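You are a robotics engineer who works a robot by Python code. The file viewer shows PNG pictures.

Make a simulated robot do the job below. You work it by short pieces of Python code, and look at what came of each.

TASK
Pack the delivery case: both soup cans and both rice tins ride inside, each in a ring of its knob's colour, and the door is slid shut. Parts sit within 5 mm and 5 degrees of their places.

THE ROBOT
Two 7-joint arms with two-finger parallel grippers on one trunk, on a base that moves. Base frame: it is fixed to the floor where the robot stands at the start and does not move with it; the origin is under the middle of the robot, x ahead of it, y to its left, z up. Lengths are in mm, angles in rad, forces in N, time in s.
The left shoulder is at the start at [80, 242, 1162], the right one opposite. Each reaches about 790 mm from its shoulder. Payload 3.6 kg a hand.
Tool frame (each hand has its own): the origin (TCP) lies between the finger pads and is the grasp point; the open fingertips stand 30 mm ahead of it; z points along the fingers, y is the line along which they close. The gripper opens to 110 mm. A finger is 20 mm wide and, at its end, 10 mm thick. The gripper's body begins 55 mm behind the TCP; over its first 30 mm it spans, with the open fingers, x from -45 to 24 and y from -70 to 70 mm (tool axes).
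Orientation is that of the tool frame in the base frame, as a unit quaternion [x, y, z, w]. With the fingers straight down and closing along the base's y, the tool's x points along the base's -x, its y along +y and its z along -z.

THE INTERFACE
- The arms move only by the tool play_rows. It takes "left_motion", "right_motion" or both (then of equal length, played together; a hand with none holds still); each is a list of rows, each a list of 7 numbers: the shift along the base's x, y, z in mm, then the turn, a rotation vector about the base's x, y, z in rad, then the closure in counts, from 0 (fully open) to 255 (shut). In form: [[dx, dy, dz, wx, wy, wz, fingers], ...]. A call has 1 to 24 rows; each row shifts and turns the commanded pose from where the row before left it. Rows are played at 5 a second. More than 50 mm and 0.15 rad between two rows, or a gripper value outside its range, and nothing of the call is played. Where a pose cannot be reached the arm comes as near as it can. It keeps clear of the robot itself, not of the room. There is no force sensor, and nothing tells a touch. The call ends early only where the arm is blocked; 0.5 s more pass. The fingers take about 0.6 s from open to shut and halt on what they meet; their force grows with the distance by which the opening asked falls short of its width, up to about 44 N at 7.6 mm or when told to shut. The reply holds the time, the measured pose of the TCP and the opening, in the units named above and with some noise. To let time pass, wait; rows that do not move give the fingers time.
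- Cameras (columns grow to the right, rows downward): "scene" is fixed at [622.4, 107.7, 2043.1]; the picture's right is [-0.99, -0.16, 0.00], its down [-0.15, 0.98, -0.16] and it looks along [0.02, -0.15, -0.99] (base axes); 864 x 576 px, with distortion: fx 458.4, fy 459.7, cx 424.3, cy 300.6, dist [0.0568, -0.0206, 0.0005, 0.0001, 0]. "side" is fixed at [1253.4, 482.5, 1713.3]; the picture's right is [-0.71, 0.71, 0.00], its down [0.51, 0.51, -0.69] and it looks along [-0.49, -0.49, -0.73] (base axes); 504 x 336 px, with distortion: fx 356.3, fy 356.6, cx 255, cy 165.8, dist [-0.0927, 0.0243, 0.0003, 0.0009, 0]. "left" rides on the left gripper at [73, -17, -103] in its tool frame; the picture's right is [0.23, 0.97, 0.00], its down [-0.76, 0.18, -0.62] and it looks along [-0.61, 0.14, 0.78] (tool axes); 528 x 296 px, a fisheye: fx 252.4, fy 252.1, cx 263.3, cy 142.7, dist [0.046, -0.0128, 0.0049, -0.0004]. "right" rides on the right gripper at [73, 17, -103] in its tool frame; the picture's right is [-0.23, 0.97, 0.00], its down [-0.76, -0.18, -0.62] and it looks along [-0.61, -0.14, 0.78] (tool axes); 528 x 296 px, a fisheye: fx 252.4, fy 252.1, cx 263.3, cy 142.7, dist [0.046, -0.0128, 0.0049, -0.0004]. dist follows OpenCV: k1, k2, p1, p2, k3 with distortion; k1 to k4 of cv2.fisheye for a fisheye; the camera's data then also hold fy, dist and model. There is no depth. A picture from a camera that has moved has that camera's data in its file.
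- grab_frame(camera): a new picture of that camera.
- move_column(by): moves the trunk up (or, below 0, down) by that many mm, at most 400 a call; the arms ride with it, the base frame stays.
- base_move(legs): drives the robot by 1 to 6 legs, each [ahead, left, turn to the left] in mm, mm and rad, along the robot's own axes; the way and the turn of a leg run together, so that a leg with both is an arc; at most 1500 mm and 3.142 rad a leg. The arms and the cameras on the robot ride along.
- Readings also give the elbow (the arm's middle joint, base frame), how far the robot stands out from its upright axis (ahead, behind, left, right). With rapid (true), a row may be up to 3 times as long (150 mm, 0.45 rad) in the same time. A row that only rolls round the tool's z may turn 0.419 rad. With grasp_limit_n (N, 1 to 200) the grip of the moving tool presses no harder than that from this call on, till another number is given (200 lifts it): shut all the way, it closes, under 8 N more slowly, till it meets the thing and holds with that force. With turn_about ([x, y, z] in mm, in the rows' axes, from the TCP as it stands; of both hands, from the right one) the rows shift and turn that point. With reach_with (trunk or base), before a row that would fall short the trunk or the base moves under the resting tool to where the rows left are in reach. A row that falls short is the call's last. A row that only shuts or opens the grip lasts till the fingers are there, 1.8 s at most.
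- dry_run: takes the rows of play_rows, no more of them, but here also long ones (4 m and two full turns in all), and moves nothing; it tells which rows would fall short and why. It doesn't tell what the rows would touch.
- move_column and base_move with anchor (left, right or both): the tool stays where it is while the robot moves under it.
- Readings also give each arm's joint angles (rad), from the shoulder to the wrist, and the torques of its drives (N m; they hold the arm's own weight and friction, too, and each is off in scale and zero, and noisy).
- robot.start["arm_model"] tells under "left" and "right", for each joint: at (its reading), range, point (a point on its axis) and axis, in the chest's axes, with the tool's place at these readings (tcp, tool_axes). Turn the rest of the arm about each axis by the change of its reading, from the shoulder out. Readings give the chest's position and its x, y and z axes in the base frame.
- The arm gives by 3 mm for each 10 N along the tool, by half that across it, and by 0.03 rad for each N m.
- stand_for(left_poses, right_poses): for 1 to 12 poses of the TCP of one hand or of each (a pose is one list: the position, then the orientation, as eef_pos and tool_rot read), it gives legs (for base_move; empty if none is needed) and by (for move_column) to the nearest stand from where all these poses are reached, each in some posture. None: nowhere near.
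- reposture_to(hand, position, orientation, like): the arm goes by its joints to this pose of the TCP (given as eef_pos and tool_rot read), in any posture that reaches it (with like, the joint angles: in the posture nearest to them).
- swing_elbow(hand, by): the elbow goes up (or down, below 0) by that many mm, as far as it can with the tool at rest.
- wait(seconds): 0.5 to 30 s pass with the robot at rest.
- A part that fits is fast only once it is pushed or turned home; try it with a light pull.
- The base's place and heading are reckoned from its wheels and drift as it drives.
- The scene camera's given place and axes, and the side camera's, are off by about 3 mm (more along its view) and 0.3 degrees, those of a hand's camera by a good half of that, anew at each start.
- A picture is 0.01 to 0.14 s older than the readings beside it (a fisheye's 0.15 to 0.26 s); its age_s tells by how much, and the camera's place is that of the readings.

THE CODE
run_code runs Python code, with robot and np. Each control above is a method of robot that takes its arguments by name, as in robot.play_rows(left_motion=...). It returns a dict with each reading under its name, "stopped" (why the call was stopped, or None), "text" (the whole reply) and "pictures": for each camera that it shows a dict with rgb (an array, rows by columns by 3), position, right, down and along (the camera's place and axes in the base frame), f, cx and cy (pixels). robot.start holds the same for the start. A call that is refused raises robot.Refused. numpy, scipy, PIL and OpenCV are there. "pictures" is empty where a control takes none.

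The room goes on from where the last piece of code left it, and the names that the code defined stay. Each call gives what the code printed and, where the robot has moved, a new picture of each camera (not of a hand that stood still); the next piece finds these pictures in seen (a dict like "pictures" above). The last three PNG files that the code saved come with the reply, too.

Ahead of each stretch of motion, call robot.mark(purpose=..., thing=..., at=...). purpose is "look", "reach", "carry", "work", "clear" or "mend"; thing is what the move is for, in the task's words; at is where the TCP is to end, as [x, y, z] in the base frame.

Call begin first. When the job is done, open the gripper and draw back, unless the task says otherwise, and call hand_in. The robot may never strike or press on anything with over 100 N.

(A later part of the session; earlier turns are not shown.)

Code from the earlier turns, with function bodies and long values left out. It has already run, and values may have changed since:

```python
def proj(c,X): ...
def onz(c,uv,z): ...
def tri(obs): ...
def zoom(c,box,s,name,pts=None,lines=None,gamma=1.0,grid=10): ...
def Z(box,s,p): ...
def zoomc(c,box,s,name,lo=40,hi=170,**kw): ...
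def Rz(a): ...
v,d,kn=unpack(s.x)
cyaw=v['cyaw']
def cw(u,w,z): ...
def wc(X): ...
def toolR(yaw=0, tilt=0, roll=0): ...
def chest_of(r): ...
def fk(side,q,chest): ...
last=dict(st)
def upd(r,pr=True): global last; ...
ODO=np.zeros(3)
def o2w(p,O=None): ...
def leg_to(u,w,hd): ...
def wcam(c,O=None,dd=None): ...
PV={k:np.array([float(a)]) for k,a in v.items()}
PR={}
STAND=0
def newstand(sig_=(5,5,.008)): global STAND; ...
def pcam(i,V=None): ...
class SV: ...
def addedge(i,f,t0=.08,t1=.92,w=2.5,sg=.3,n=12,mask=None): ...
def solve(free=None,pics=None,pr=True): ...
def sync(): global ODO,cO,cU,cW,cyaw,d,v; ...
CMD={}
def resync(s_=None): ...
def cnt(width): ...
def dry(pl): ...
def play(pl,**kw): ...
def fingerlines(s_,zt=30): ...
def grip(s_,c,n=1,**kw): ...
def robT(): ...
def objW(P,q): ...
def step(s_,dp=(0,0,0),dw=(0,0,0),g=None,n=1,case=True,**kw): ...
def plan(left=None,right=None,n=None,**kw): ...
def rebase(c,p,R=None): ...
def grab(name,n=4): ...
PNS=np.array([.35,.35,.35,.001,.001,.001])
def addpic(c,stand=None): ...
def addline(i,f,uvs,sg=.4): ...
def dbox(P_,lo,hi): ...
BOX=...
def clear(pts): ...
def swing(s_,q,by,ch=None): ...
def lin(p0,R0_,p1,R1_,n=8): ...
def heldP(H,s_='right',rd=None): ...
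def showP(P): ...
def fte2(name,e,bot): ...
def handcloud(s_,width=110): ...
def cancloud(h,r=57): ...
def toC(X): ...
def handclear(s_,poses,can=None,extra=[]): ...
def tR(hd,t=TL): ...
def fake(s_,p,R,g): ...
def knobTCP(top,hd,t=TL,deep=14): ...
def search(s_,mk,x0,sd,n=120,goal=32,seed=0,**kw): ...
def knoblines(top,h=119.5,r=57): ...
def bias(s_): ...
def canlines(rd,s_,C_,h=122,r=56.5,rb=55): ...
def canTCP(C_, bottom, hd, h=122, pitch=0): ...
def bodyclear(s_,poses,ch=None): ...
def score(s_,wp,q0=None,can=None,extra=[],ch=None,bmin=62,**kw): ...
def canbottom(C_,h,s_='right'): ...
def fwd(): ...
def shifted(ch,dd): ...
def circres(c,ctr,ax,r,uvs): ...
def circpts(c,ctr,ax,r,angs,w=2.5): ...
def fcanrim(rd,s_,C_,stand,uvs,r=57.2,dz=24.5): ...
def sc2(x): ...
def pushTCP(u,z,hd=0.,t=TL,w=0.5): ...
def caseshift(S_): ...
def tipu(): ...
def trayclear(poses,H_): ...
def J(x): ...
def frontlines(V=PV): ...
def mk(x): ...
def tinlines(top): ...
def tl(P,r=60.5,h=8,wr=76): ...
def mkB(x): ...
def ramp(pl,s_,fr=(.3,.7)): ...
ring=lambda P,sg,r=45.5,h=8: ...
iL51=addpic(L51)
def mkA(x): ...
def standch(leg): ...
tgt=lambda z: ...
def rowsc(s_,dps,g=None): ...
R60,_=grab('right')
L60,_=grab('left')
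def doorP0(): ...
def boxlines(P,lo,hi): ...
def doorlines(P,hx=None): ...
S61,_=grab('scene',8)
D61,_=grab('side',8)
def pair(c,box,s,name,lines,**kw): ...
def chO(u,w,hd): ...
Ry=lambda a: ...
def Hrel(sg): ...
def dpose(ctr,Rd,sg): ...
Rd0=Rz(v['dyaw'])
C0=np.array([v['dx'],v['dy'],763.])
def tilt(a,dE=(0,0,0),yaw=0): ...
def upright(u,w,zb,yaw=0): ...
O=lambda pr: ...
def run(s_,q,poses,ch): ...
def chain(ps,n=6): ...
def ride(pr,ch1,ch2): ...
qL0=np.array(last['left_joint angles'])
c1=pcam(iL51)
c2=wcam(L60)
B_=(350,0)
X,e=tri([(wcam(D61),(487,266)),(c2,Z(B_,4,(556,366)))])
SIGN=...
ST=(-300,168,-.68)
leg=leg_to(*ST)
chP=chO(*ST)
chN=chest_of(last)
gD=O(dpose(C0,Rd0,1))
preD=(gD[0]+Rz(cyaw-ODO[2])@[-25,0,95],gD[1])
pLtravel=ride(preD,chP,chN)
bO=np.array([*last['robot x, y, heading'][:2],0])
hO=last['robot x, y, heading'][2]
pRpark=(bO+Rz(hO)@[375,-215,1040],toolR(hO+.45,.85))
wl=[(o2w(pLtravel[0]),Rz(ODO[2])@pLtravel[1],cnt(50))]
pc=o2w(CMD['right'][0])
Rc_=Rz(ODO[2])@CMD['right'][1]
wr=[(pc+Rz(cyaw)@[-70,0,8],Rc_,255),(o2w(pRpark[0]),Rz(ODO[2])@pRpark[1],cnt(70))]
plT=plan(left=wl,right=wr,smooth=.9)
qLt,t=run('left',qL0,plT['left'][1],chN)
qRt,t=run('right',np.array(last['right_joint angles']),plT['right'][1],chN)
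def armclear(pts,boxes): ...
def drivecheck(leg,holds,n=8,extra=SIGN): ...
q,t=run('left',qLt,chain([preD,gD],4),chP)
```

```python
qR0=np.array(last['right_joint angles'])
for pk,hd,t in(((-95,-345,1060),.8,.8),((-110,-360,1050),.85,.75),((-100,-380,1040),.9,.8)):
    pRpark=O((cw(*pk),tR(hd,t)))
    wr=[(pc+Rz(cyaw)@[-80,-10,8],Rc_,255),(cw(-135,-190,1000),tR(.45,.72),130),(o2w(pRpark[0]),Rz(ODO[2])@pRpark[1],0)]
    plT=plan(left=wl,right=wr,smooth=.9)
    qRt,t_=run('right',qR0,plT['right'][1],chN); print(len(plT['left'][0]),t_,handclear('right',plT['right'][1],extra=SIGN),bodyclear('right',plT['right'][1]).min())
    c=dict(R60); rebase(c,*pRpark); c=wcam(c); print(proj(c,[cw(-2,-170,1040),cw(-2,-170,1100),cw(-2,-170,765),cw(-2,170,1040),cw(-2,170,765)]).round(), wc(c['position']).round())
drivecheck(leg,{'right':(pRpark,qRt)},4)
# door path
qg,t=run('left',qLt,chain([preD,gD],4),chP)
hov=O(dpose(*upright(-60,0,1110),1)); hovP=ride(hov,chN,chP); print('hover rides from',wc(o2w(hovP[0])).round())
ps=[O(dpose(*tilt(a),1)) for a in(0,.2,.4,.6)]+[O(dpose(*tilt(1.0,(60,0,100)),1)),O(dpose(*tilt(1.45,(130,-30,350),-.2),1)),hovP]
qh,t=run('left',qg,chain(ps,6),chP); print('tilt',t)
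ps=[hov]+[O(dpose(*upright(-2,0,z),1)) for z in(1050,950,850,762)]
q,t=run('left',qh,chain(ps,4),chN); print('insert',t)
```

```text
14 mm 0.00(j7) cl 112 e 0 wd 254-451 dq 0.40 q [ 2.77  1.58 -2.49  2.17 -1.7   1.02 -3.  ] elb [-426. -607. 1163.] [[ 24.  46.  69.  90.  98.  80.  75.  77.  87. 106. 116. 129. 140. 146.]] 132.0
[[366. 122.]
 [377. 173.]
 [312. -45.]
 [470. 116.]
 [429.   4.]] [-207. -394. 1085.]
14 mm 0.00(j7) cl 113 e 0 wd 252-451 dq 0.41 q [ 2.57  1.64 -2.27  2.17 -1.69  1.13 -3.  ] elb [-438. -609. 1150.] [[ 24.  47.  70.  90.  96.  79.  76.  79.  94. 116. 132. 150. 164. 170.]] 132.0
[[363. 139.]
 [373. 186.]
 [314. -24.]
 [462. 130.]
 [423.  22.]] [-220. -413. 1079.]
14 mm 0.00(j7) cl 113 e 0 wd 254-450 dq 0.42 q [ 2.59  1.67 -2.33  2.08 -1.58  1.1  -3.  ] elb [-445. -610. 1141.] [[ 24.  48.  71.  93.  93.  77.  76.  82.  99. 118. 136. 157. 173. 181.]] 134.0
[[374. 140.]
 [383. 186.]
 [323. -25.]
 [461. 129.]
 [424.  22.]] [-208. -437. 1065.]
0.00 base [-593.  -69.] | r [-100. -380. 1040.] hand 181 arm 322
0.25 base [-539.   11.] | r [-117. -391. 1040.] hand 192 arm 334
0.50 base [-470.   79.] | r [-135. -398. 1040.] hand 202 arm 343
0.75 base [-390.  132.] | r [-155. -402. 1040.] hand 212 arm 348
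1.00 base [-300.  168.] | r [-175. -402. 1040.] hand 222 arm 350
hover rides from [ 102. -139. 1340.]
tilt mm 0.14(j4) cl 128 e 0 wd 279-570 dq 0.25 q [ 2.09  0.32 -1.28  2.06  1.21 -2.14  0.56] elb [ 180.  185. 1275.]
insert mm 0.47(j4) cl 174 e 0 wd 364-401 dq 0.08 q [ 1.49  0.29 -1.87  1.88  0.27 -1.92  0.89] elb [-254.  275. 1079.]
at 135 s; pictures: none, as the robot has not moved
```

```python
for pk,hd,t in(((-75,-320,1050),.3,.75),((-80,-330,1060),.15,.7),((-90,-310,1045),.2,.65),((-70,-350,1050),.35,.7)):
    pRpark=O((cw(*pk),tR(hd,t)))
    wr=[(pc+Rz(cyaw)@[-70,-15,10],Rc_,255),(cw(-100,-180,1005),tR(.1,.7),130),(o2w(pRpark[0]),Rz(ODO[2])@pRpark[1],0)]
    plT=plan(left=wl,right=wr,smooth=.9)
    qRt,t_=run('right',qR0,plT['right'][1],chN); print(len(plT['left'][0]),t_,handclear('right',plT['right'][1],extra=SIGN),bodyclear('right',plT['right'][1]).min())
    c=dict(R60); rebase(c,*pRpark); c=wcam(c); print(proj(c,[cw(-2,-170,1040),cw(-2,-170,1100),cw(-2,-170,765),cw(-2,170,1040),cw(-2,170,765)]).round().tolist(), wc(c['position']).round())
```

```text
11 mm 0.13(j4) cl 122 e 0 wd 278-441 dq 0.22 q [ 2.48  1.34 -2.27  2.31 -2.32  1.12 -2.51] elb [-374. -588. 1211.] [[34. 62. 81. 74. 54. 55. 59. 59. 66. 79. 87.]] 153.0
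[[415.0, 118.0], [429.0, 181.0], [336.0, -70.0], [554.0, 99.0], [490.0, -33.0]] [-196. -330. 1079.]
11 mm 0.13(j4) cl 123 e 0 wd 279-440 dq 0.19 q [ 2.52  1.3  -2.26  2.32 -2.35  1.29 -2.43] elb [-369. -584. 1222.] [[34. 62. 82. 71. 54. 56. 60. 60. 70. 85. 94.]] 154.0
[[433.0, 106.0], [449.0, 169.0], [348.0, -72.0], [576.0, 88.0], [504.0, -44.0]] [-201. -328. 1093.]
11 mm 0.14(j4) cl 122 e 0 wd 279-441 dq 0.19 q [ 2.48  1.25 -2.25  2.34 -2.32  1.27 -2.4 ] elb [-356. -576. 1228.] [[33. 61. 80. 78. 55. 55. 62. 63. 70. 81. 87.]] 152.0
[[411.0, 132.0], [425.0, 195.0], [335.0, -53.0], [564.0, 106.0], [494.0, -27.0]] [-209. -312. 1082.]
13 mm 0.15(j4) cl 113 e 0 wd 282-450 dq 0.24 q [ 2.52  1.41 -2.29  2.23 -2.16  1.13 -2.78] elb [-390. -596. 1198.] [[ 24.  47.  66.  84.  69.  54.  55.  59.  60.  72.  90. 104. 111.]] 154.0
[[436.0, 119.0], [450.0, 179.0], [355.0, -61.0], [555.0, 105.0], [493.0, -21.0]] [-190. -364. 1083.]
at 135 s; pictures: none, as the robot has not moved
```

```python
pRpark=O((cw(-90,-310,1045),tR(.2,.65)))
wr=[(pc+Rz(cyaw)@[-70,-15,10],Rc_,255),(cw(-100,-180,1005),tR(.1,.68),180),(o2w(pRpark[0]),Rz(ODO[2])@pRpark[1],cnt(55))]
plT=plan(left=wl,right=wr,smooth=.9); t=dry(plT); print(t); assert 'every row' in t
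robot.mark(purpose='clear',thing='yellow tray, now home; the left hand sets off for the door',at=[float(a) for a in pRpark[0]])
r=play(plT)
R62,_=grab('right',6); L62,_=grab('left'); S62,_=grab('scene')
zoomc(wcam(R62),(330,0,528,200),5,'a.png',lo=0,hi=220)
zoomc(wcam(R62),(330,0,528,200),5,'b.png',lo=0,hi=220,lines=frontlines())
drivecheck(leg,{s_:(CMD[s_],np.array(last[s_+'_joint angles'])) for s_ in('left','right')},8)
```

```text
11 rows: every row is in reach
t 137.6 stopped None
  left pos [189.0, 445.8, 890.1] case [-165.7  555.   890.1] w 50.0 q [1.621, 1.216, -1.686, 1.148, 2.107, -1.611, -0.545] elb [-439.  477. 1142.]
  right pos [456.8, -376.8, 1044.4] case [ -91.8 -306.9 1044.4] w 54.8 q [2.403, 1.267, -2.166, 2.347, -2.339, 1.309, -2.421] elb [-353. -578. 1220.]
  err left [-1.2 -0.1  0.1] [-1.  3.  3.] mrad
  err right [-2.4  2.6 -0.6] [5. 1. 2.] mrad
["left joints allow a turn about the tool's z of: [2.443, -3.665]", "right joints allow a turn about the tool's z of: [5.585, -0.698]"]
0.00 base [-593.  -69.] | l [-165.  555.  890.] hand 133 arm 292 | r [ -90. -310. 1045.] hand 100 arm 236
0.12 base [-568.  -27.] | l [-80. 551. 890.] hand 96 arm 237 | r [ -91. -317. 1045.] hand 105 arm 236
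0.25 base [-539.   11.] | l [  4. 538. 890.] hand 59 arm 201 | r [ -93. -324. 1045.] hand 112 arm 235
0.38 base [-506.   47.] | l [ 86. 518. 890.] hand 56 arm 193 | r [ -96. -331. 1045.] hand 120 arm 235
0.50 base [-470.   79.] | l [166. 489. 890.] hand 88 arm 204 | r [ -99. -338. 1045.] hand 128 arm 233
0.62 base [-431.  108.] | l [242. 453. 890.] hand 86 arm 159 | r [-103. -344. 1045.] hand 135 arm 232
0.75 base [-390.  132.] | l [315. 409. 890.] hand 96 arm 124 | r [-107. -350. 1045.] hand 138 arm 230
0.88 base [-346.  152.] | l [383. 358. 890.] hand 89 arm 133 | r [-112. -355. 1045.] hand 141 arm 228
1.00 base [-300.  168.] | l [445. 301. 890.] hand 96 arm 128 | r [-118. -360. 1045.] hand 143 arm 225
at 138 s; pictures: scene, right, left, side, a.png, b.png
```

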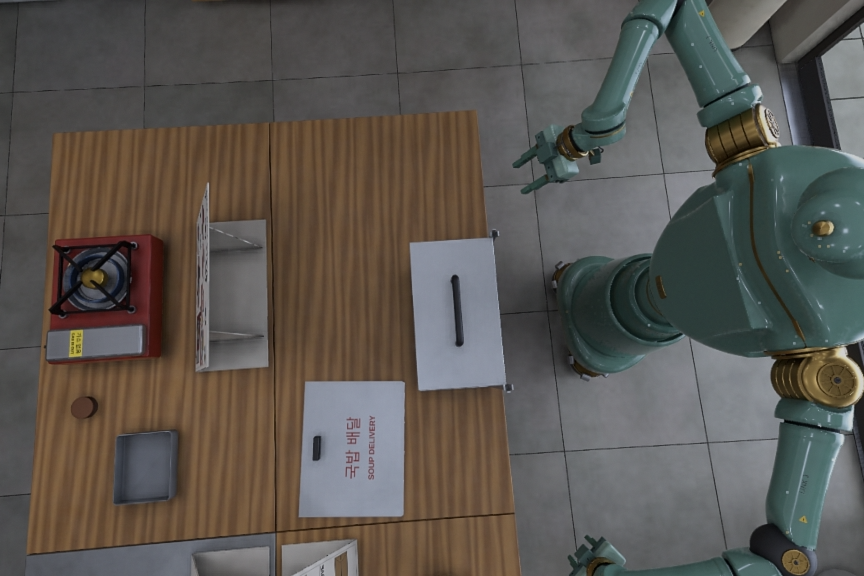

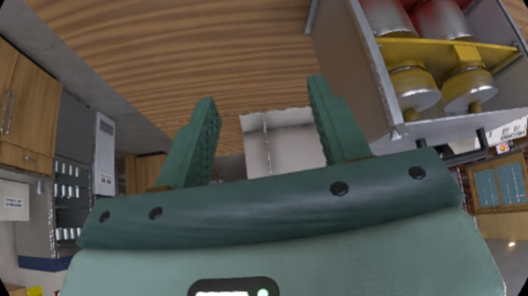

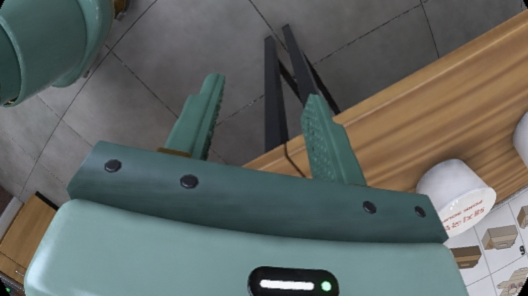

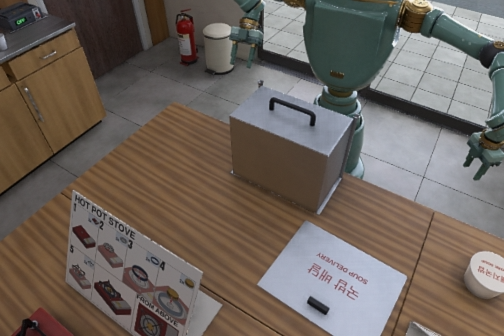

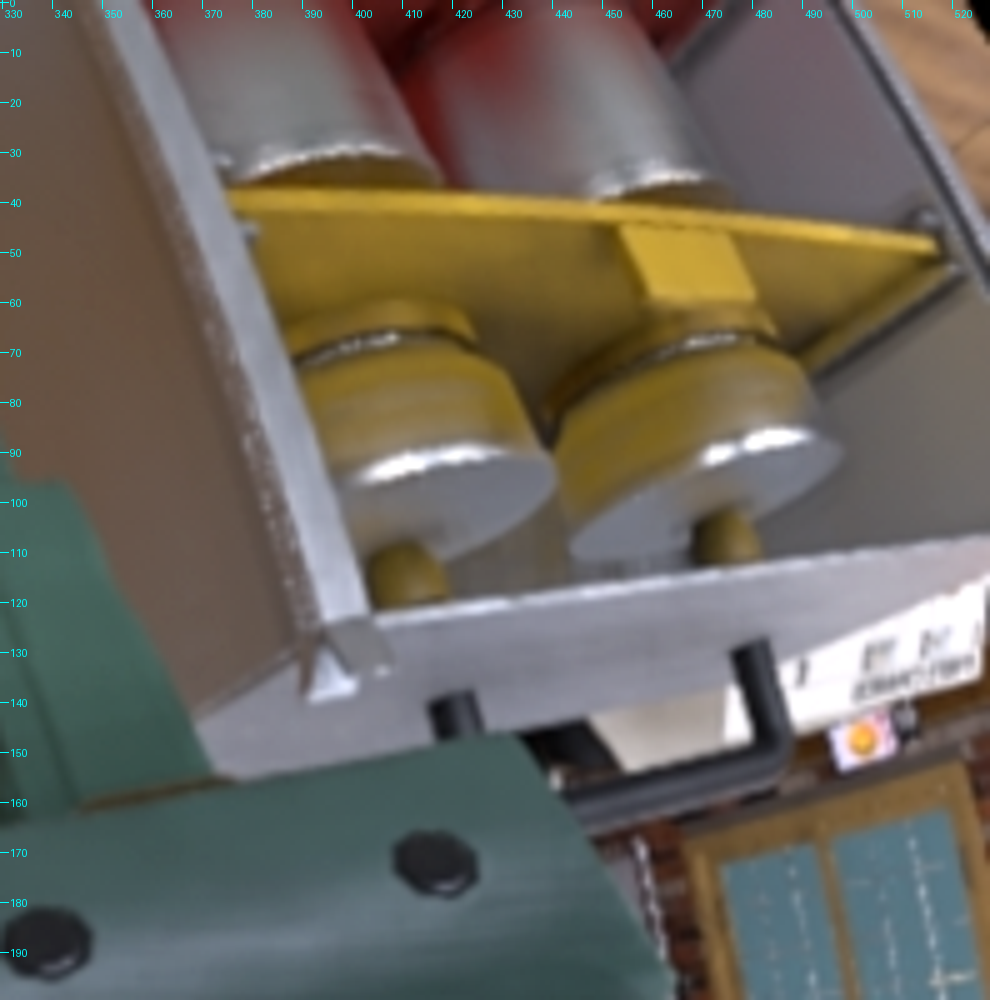

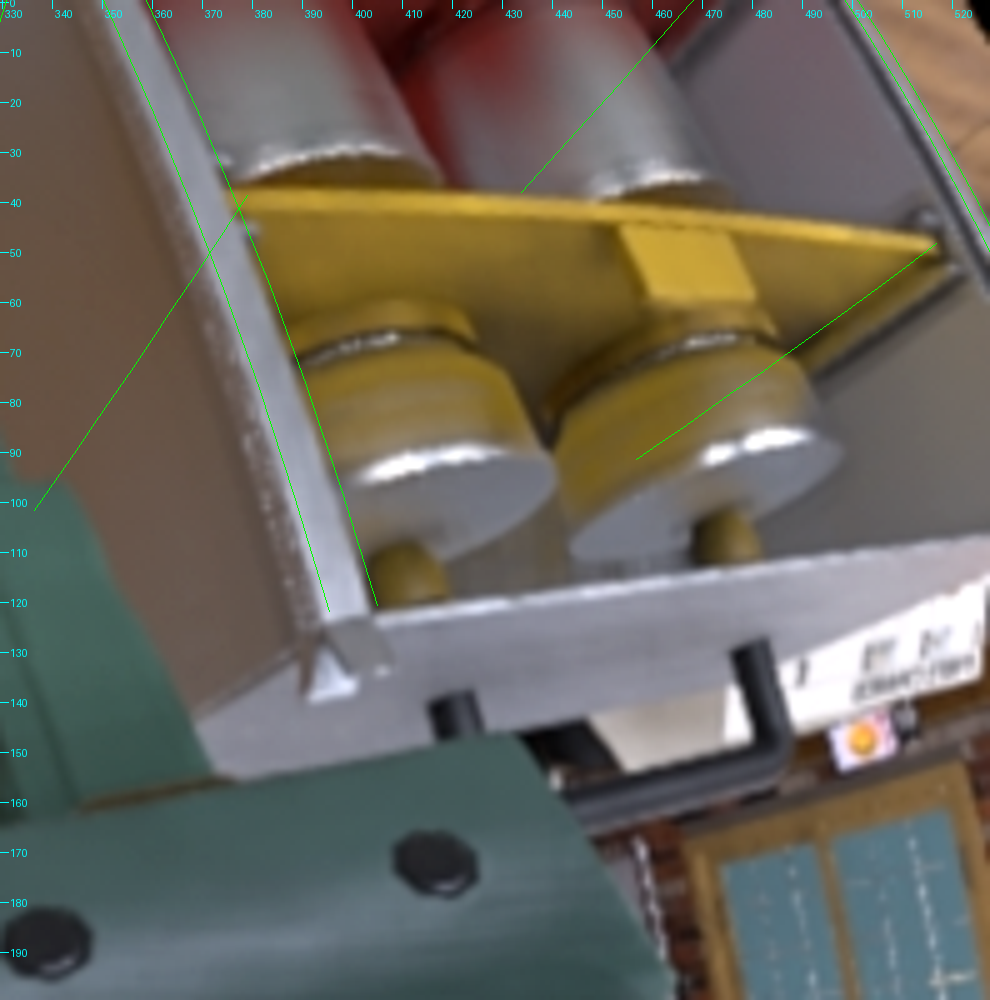

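```python
cL=wcam(L62); legs_=[wc(onz(cL,px,0)) for px in((270,38),(286,27))]; print(np.round(legs_))
dmin=min(np.linalg.norm(wc(o2w(standch([a*f for a in leg])[2]))[:2]-l[:2]) for f in np.linspace(0,1,11) for l in legs_); print(dmin)
assert dmin>380
robot.mark(purpose='reach',thing="door, by its handle",at=[float(a) for a in gD[0]])
r=robot.base_move(legs=[leg]); upd(r); print(r['text'][:200]); newstand((6,6,.01)); sync(); resync()
b,h=robT(); print(wc(b),h-cyaw)
L63,_=grab('left',6); R63,_=grab('right',6); S63,_=grab('scene',6); D63,_=grab('side',6)
zoom(wcam(L63),(0,0,528,296),2.4,'a.png',lines=doorlines(doorP0())+fingerlines('left'),grid=50)
zoom(wcam(S63),(270,390,380,500),8,'b.png',lines=doorlines(doorP0())+fingerlines('left'))
```

```text
[[  4. 464.   0.]
 [  2. 540.   0.]]
424.1215501153638
t 140.8 stopped None
  left pos [841.5, 330.7, 890.3] case [443.6 294.8 890.3] w 50.0 q [1.621, 1.215, -1.686, 1.147, 2.107, -1.613, -0.543] elb [ 195.  435. 1143.]
  right pos [439.1, -435.0, 1045.8] case [-122.2 -359.5 1045.8] w 54.8 q [2.403, 1.269, -2.166, 2.346, -2.337, 1.307, -2.423] elb [-501. -363. 1219.]
clock: 140.8
left_eef_pos: [841.5, 330.7, 890.3]
left_tool_rot: [0.649, 0.761, 0.0, 0.0]
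left_grip_width: 50.0
left_joint angles: [1.621, 1.215, -1.686, 1.147, 2.107, -1.613, -0.543]
left_joint torque
[-299.93  166.77    0.  ] -0.6871119547606949
at 141 s; pictures: scene, right, left, side, a.png, b.png
```

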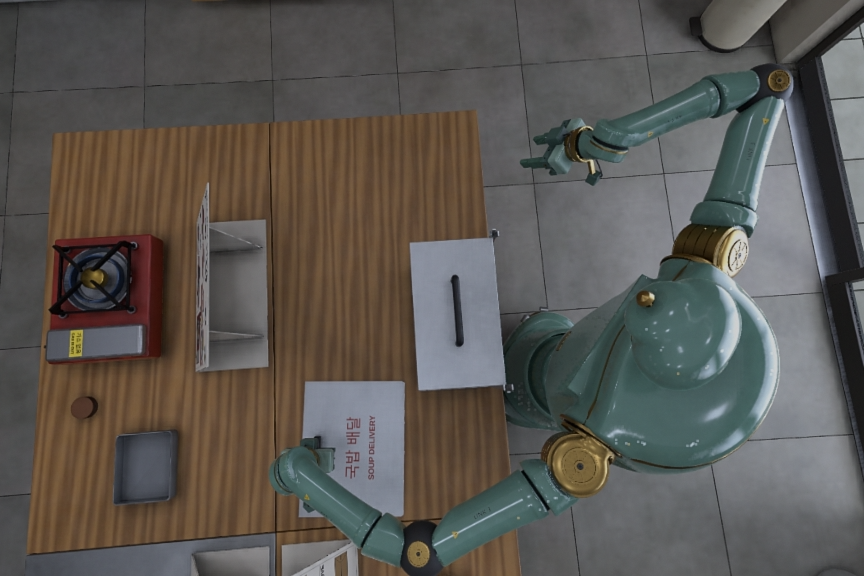

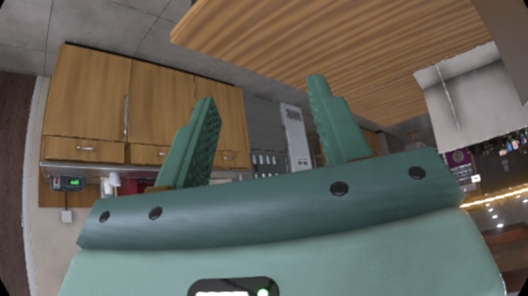

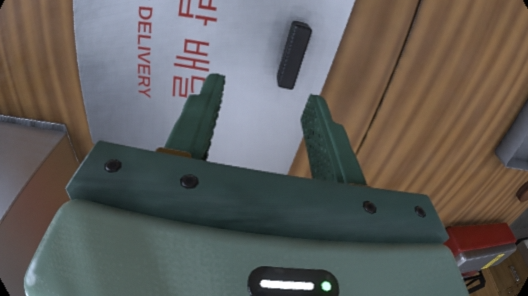

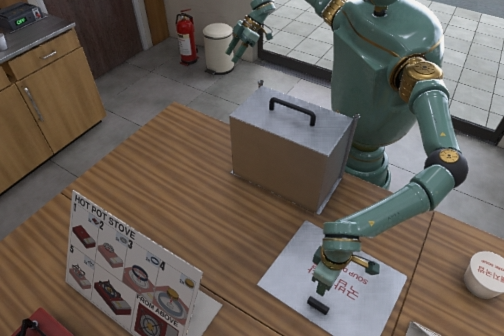

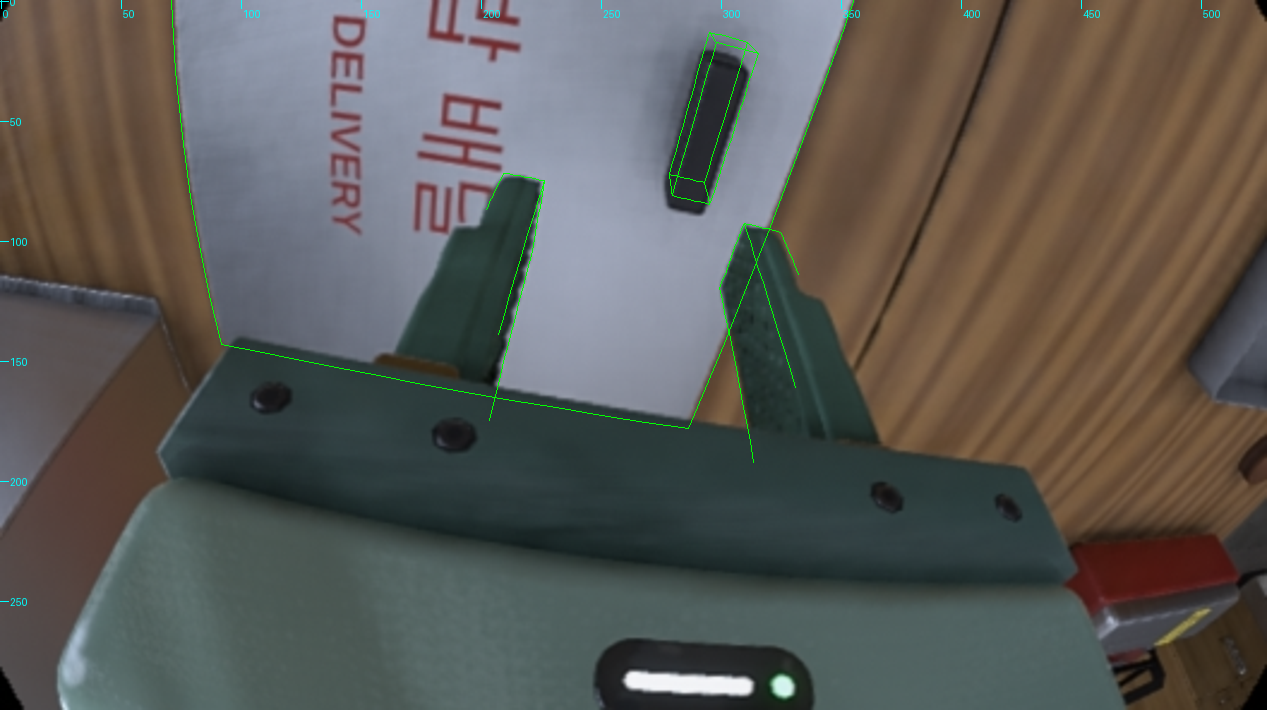

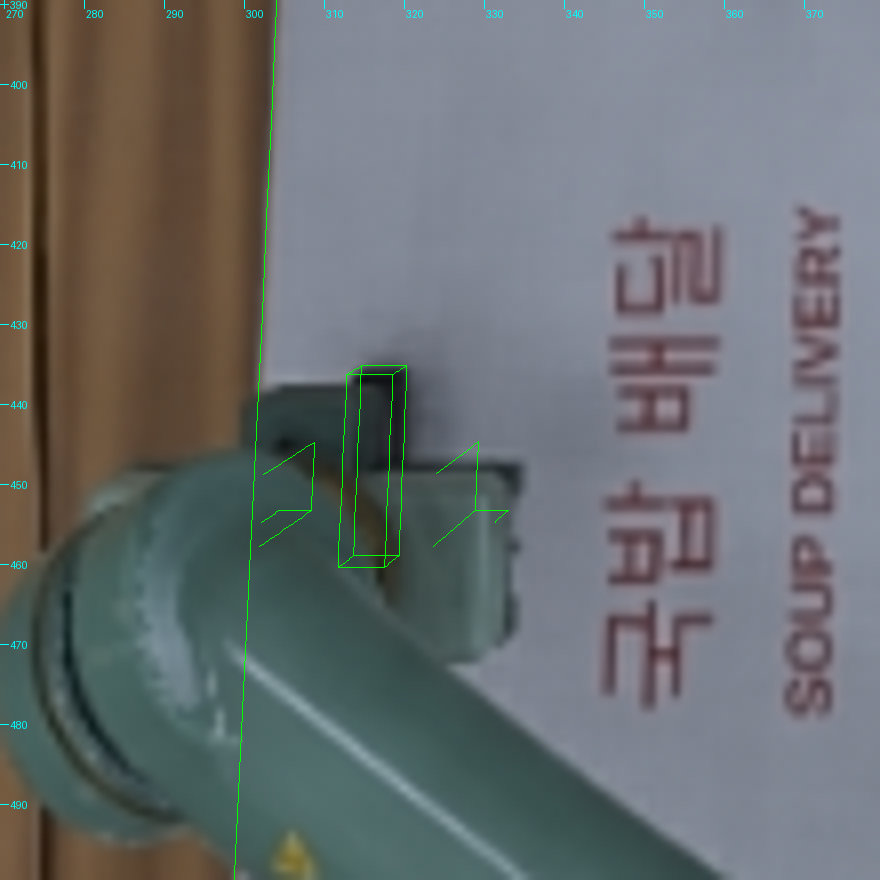

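```python
zoomc(wcam(L63),(262,10,326,98),10,'a.png',lo=0,hi=110,gamma=.8)
print(STAND,PNS,PR['odo%d'%STAND])
```

```text
7 [0.35 0.35 0.35 0.   0.   0.  ] (array([ 0.55, -2.65, -0.01]), array([6.  , 6.  , 0.01]))
at 141 s; pictures: a.png
```

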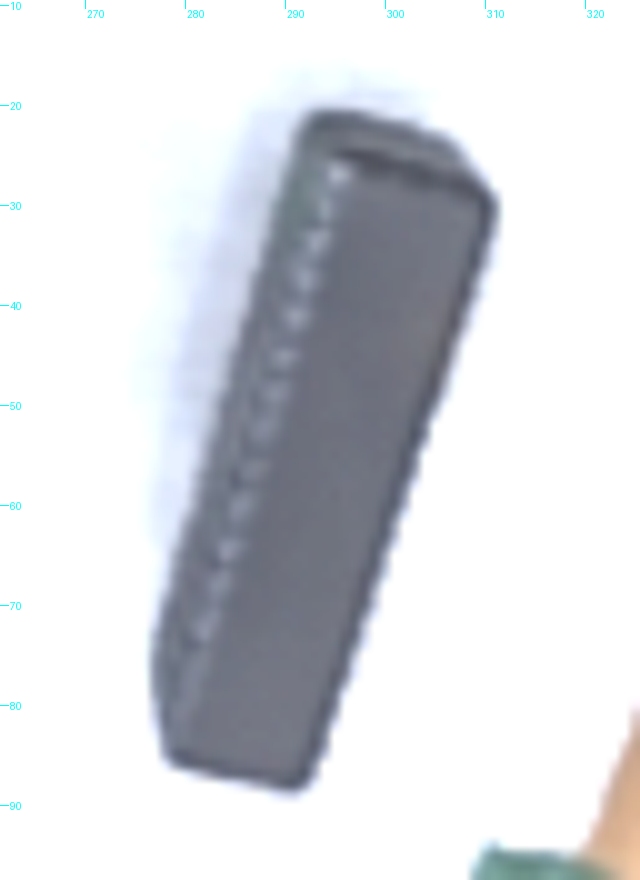

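```python
PV['hd']=np.array([94.3,15.,59.,21.,0.]); PR['hd']=(PV['hd'].copy(),np.array([3,3,3,3,1.]))
PV['dz']=np.array([763.]); PR['dz']=(np.array([763.]),np.array([1.]))
def fD(q):
    def f(V):
        g=SV(V); hx,t,L,H,hy=V['hd']; return objW(np.array([g['dx'],g['dy'],V['dz'][0],0,0,g['dyaw']]),q(hx,t/2,L/2,H,hy,g['da']/2,g['db']/2))
    return f
hl=lambda sx,z:fD(lambda hx,t,L,H,hy,a,b:[[hx+sx*t,hy-L,z*H],[hx+sx*t,hy+L,z*H]])
he=lambda sy,z:fD(lambda hx,t,L,H,hy,a,b:[[hx-t,hy+sy*L,z*H],[hx+t,hy+sy*L,z*H]])
dl=lambda sx:fD(lambda hx,t,L,H,hy,a,b:[[sx*a,-b,0],[sx*a,b,0]])
de=lambda sy:fD(lambda hx,t,L,H,hy,a,b:[[-a,sy*b,0],[a,sy*b,0]])
iL63=addpic(L63); iS61=addpic(S61); iD61=addpic(D61)
Zb=lambda ps:[Z((262,10),10,p) for p in ps]
addline(iL63,hl(-1,0),Zb([(285,172),(243,318),(197,478),(160,612)]))
addline(iL63,hl(1,1),Zb([(489,245),(433,416),(372,600),(322,755)]))
addline(iL63,he(1,0),Zb([(340,110),(430,132)]))
addline(iL63,he(-1,1),Zb([(190,772),(280,793)]))
sd=solve(free=['odo7'],pics=[iL63])
print(addedge(iL63,dl(-1),t0=.08,t1=.58,w=3),addedge(iL63,dl(1),t0=.42,t1=.62,w=3),addedge(iL63,dl(1),t0=.02,t1=.08,w=3,n=5))
for i in(iS61,iD61):
    print([addedge(i,f,w=1.8) for f in(dl(1),dl(-1),de(1),de(-1))])
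print([addedge(iS61,f,w=1.5,t0=.2,t1=.8,n=6) for f in(hl(-1,0),hl(1,1),he(-1,0),he(1,1))],[addedge(iD61,f,w=1.5,t0=.2,t1=.8,n=6) for f in(hl(-1,1),hl(1,0))])
print([addedge(iL51,f,w=2,t0=.2,t1=.8,n=6) for f in(hl(-1,0),hl(1,1))],[addedge(iL51,f,w=2.5,t0=a,t1=b) for f,a,b in((dl(1),.05,.35),(dl(1),.65,.95),(de(1),.1,.9),(de(-1),.1,.9))])
sd=solve(free=['odo7','odo5','hd','dz','dx','dy','dyaw','da','db','pn%d'%iL63,'pn%d'%iL51],pics=[iL63,iL51,iS61,iD61])
HX,HT,HL,HH,HY=PV['hd']
def doorP0(): return np.array([v['dx'],v['dy'],PV['dz'][0],0,0,v['dyaw']])
zoom(pcam(iL63),(50,0,370,180),4,'a.png',lines=doorlines(doorP0()))
```

```text
cost 5.1 n 33
odo7 [ 2.4666  1.7622 -0.0057] +- [2.6 2.6 0. ] | 
11 12 4
[12, 12, 12, 12]
[8, 12, 9, 12]
[6, 6, 6, 6] [6, 6]
[6, 6] [12, 12, 12, 10]
cost 15.9 n 264
odo7 [ 2.3608  1.3325 -0.0039] +- [1.3 1.4 0. ] | odo5 [-2.5278 -4.1611 -0.0087] +- [1.8 1.2 0. ] | hd [93.6 14.5 58.4 23.4  0.1] +- [0.3 0.4 0.5 0.7 0.5] | dz [760.8] +- [0.5] | dx [777.2] +- [0.3] | dy [323.9] +- [0.3] | dyaw [0.1544] +- [0.002] | da [271.4] +- [0.5] | db [343.6] +- [0.6] |
at 141 s; pictures: a.png
```

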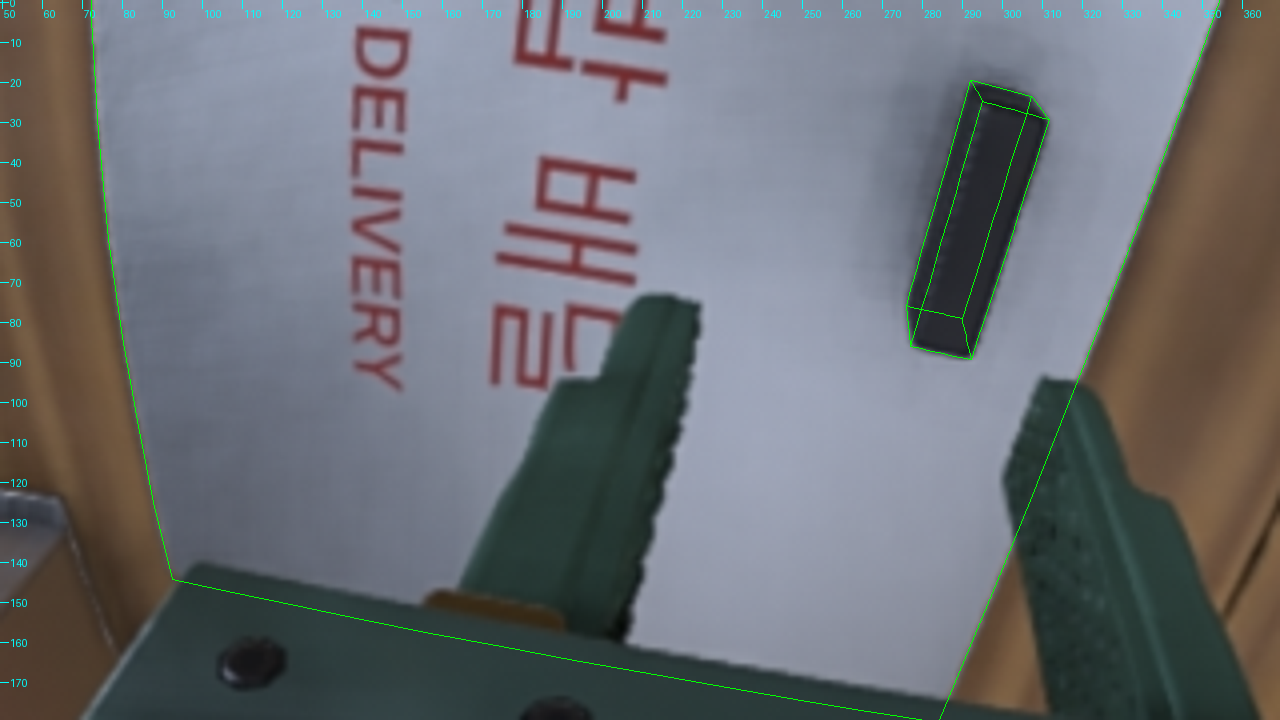

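```python
TD=np.array([HX,0,32.5]); Rd0=Rz(v['dyaw']); C0=np.array([v['dx'],v['dy'],762.]); E0=C0+Rd0@[-135.6,0,-2]
pg,Rg=dpose(C0,Rd0,1); print(wc(pg))
wp=[(pg+[0,0,40],Rg,cnt(42)),(pg+[0,0,4],Rg,cnt(34))]
pl=plan(left=wp,smooth=.9,step=30,n=6); t=dry(pl); print(t,np.round(pl['left'][0],1)); assert 'every row' in t
r=play(pl); print(last['left_joint torques'])
L64,_=grab('left',6); iL64=addpic(L64); D64,_=grab('side',6)
P=doorP0(); P[2]=762; HH=22.2
zoomc(pcam(iL64),(150,0,390,190),4.5,'a.png',lo=0,hi=150,lines=doorlines(P)+fingerlines('left'))
zoomc(pcam(iL64),(150,0,390,190),4.5,'b.png',lo=0,hi=150)
```

```text
[469.78 303.09 794.5 ]
6 rows: every row is in reach [[  4.6   1.5 -10.5   0.    0.   -0.  142.6]
 [  8.1   2.6 -19.1   0.    0.   -0.  148.9]
 [  6.3   2.  -19.5   0.    0.   -0.  155.2]
 [  4.7   1.5 -19.9   0.    0.   -0.  164.3]
 [  0.6   0.2 -15.6   0.    0.    0.  172.4]
 [  0.    0.   -7.3   0.    0.    0.  176.2]]
t 142.9 stopped None
  left pos [864.3, 337.8, 796.4] case [468.2 302.8 796.4] w 34.4 q [1.382, 0.993, -1.632, 0.73, 2.119, -1.403, -0.84] elb [ 210.  383. 1090.]
  right pos [439.1, -435.3, 1045.6] case [-117.5 -357.1 1045.6] w 54.8 q [2.403, 1.269, -2.166, 2.346, -2.337, 1.307, -2.423] elb [-496. -363. 1219.]
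  err left [-1.5 -0.6 -2.1] [0. 0. 0.] mrad
["left joints allow a turn about the tool's z of: [2.094, -4.014]"]
[18.4, 6.36, 5.92, -0.43, -0.08, -0.06, 0.01]
at 143 s; pictures: scene, left, side, a.png, b.png
```

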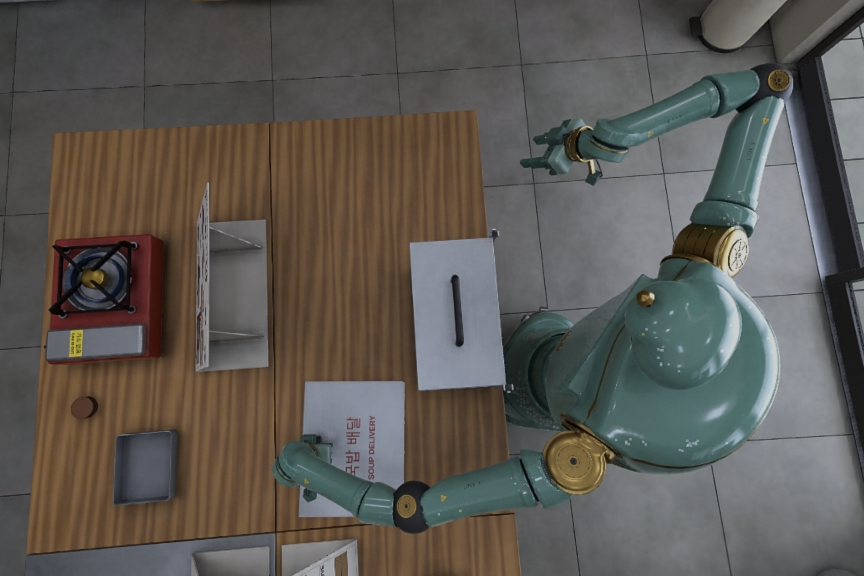

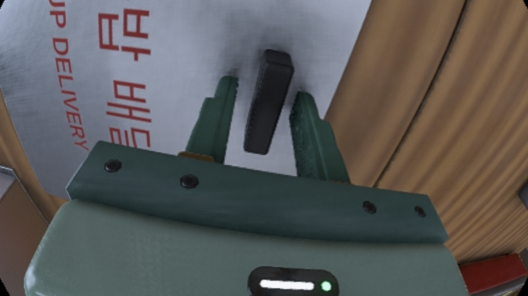

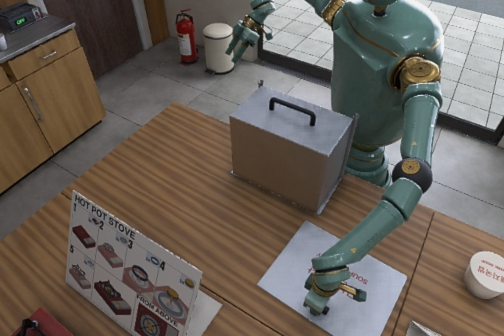

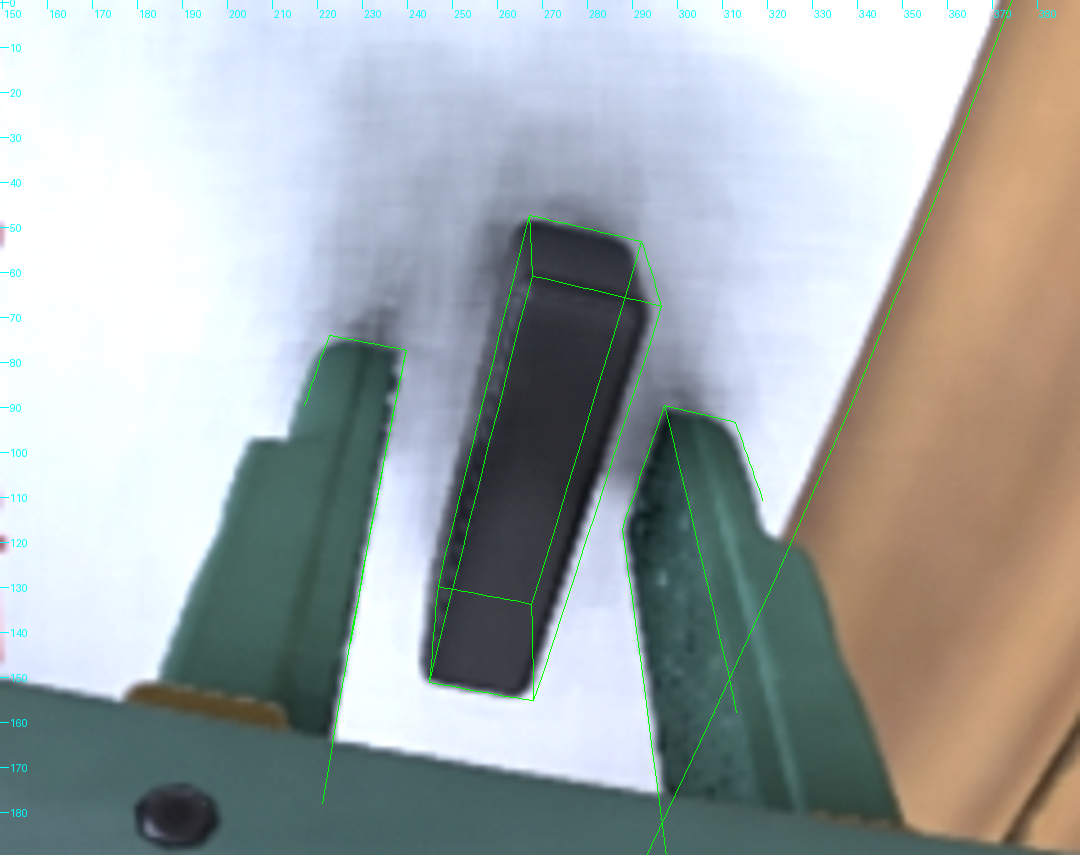

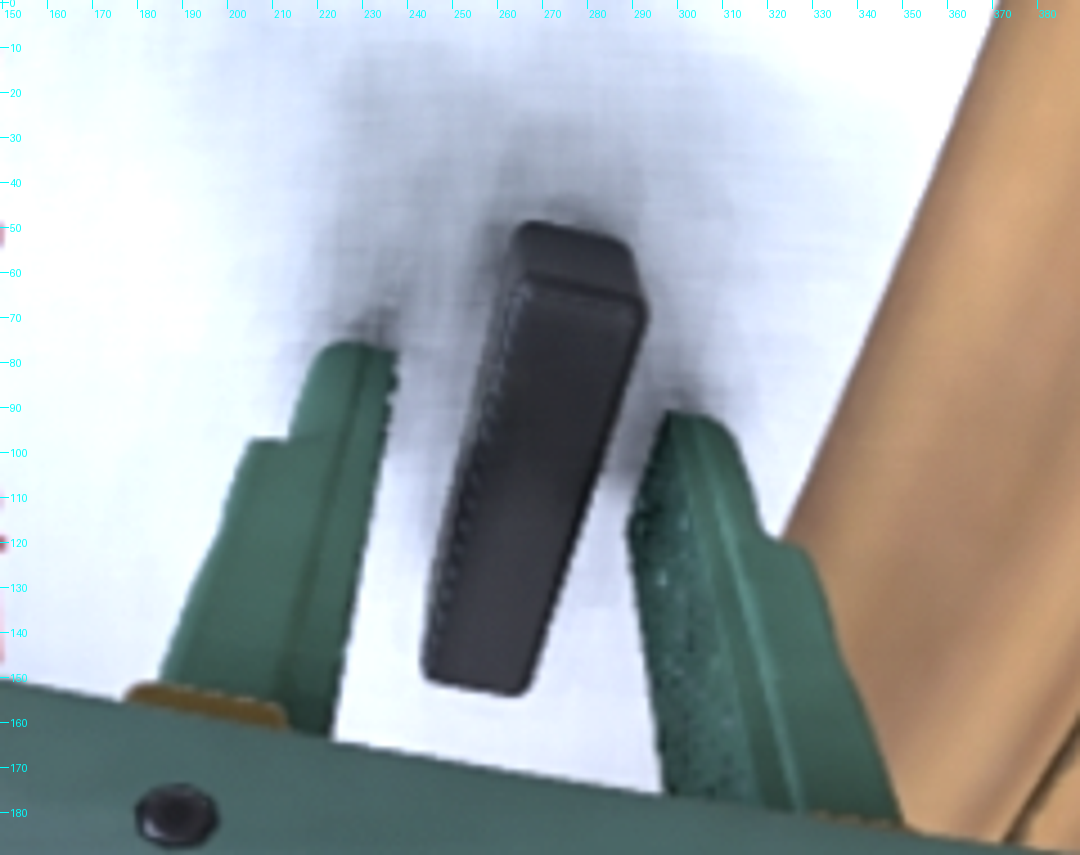

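```python
print(addedge(iL64,dl(-1),t0=.1,t1=.55,w=4),addedge(iL64,dl(1),t0=.48,t1=.62,w=4),[addedge(iL64,f,w=3.5,t0=.2,t1=.8,n=8) for f in(hl(-1,0),hl(1,1),he(1,0),he(-1,1))])
sv=PR['pn%d'%iL64]; PR['pn%d'%iL64]=(np.zeros(6),np.r_[2,2,2,PNS[3:]*2])
solve(free=['odo7','hd','pn%d'%iL64,'pn%d'%iL63],pics=[iL63,iL64,iL51,iS61,iD61]); print(PV['pn%d'%iL64],PV['pn%d'%iL63], pcam(iL64)['position']-wcam(L64)['position'])
r=step('left',(0.3,0,-2.6),g=cnt(26),n=1)
r=grip('left',255,n=2); print(bias('left'),last['left_joint torques'])
L65,_=grab('left',8); iL65=addpic(L65); D65,_=grab('side',6)
zoomc(pcam(iL65),(150,0,390,190),4.5,'a.png',lo=0,hi=150,lines=doorlines(P)+fingerlines('left'))
```

```text
7 12 [8, 8, 8, 8]
cost 16.2 n 311
odo7 [ 2.3146  1.4977 -0.0041] +- [1. 1. 0.] | hd [93.6 15.1 58.5 23.2  0.1] +- [0.2 0.2 0.4 0.5 0.4] | 
[ 1.32 -0.01 -1.22 -0.   -0.   -0.  ] [-0.02  0.06 -0.06 -0.   -0.   -0.  ] [0.94 1.21 0.94]
t 144.2 stopped None
  left pos [865.5, 339.3, 794.5] case [469.8 304.1 794.5] w 26.4 q [1.375, 0.983, -1.628, 0.707, 2.122, -1.403, -0.852] elb [ 210.  376. 1090.]
  right pos [439.1, -435.3, 1045.7] case [-117.6 -356.9 1045.7] w 54.8 q [2.403, 1.269, -2.166, 2.346, -2.337, 1.307, -2.423] elb [-496. -362. 1219.]
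  err left [-0.5  0.8 -1.4] [-2.  1.  0.] mrad
["left joints allow a turn about the tool's z of: [2.094, -4.014]"]
  tq [19.17, 6.07, 5.46, -0.55, 0.1, -0.05, 0.01]
t 145.0 stopped None
  left pos [865.9, 338.6, 794.6] case [470.  303.3 794.6] w 15.7 q [1.375, 0.979, -1.627, 0.698, 2.122, -1.405, -0.857] elb [ 209.  377. 1088.]
  right pos [439.1, -435.3, 1045.6] case [-117.6 -356.9 1045.6] w 54.8 q [2.403, 1.269, -2.168, 2.346, -2.337, 1.307, -2.423] elb [-496. -362. 1219.]
[-0.15  0.09 -1.3 ] [17.73, 5.45, 5.15, -0.15, 0.03, -0.09, 0.0]
at 145 s; pictures: scene, left, side, a.png
```

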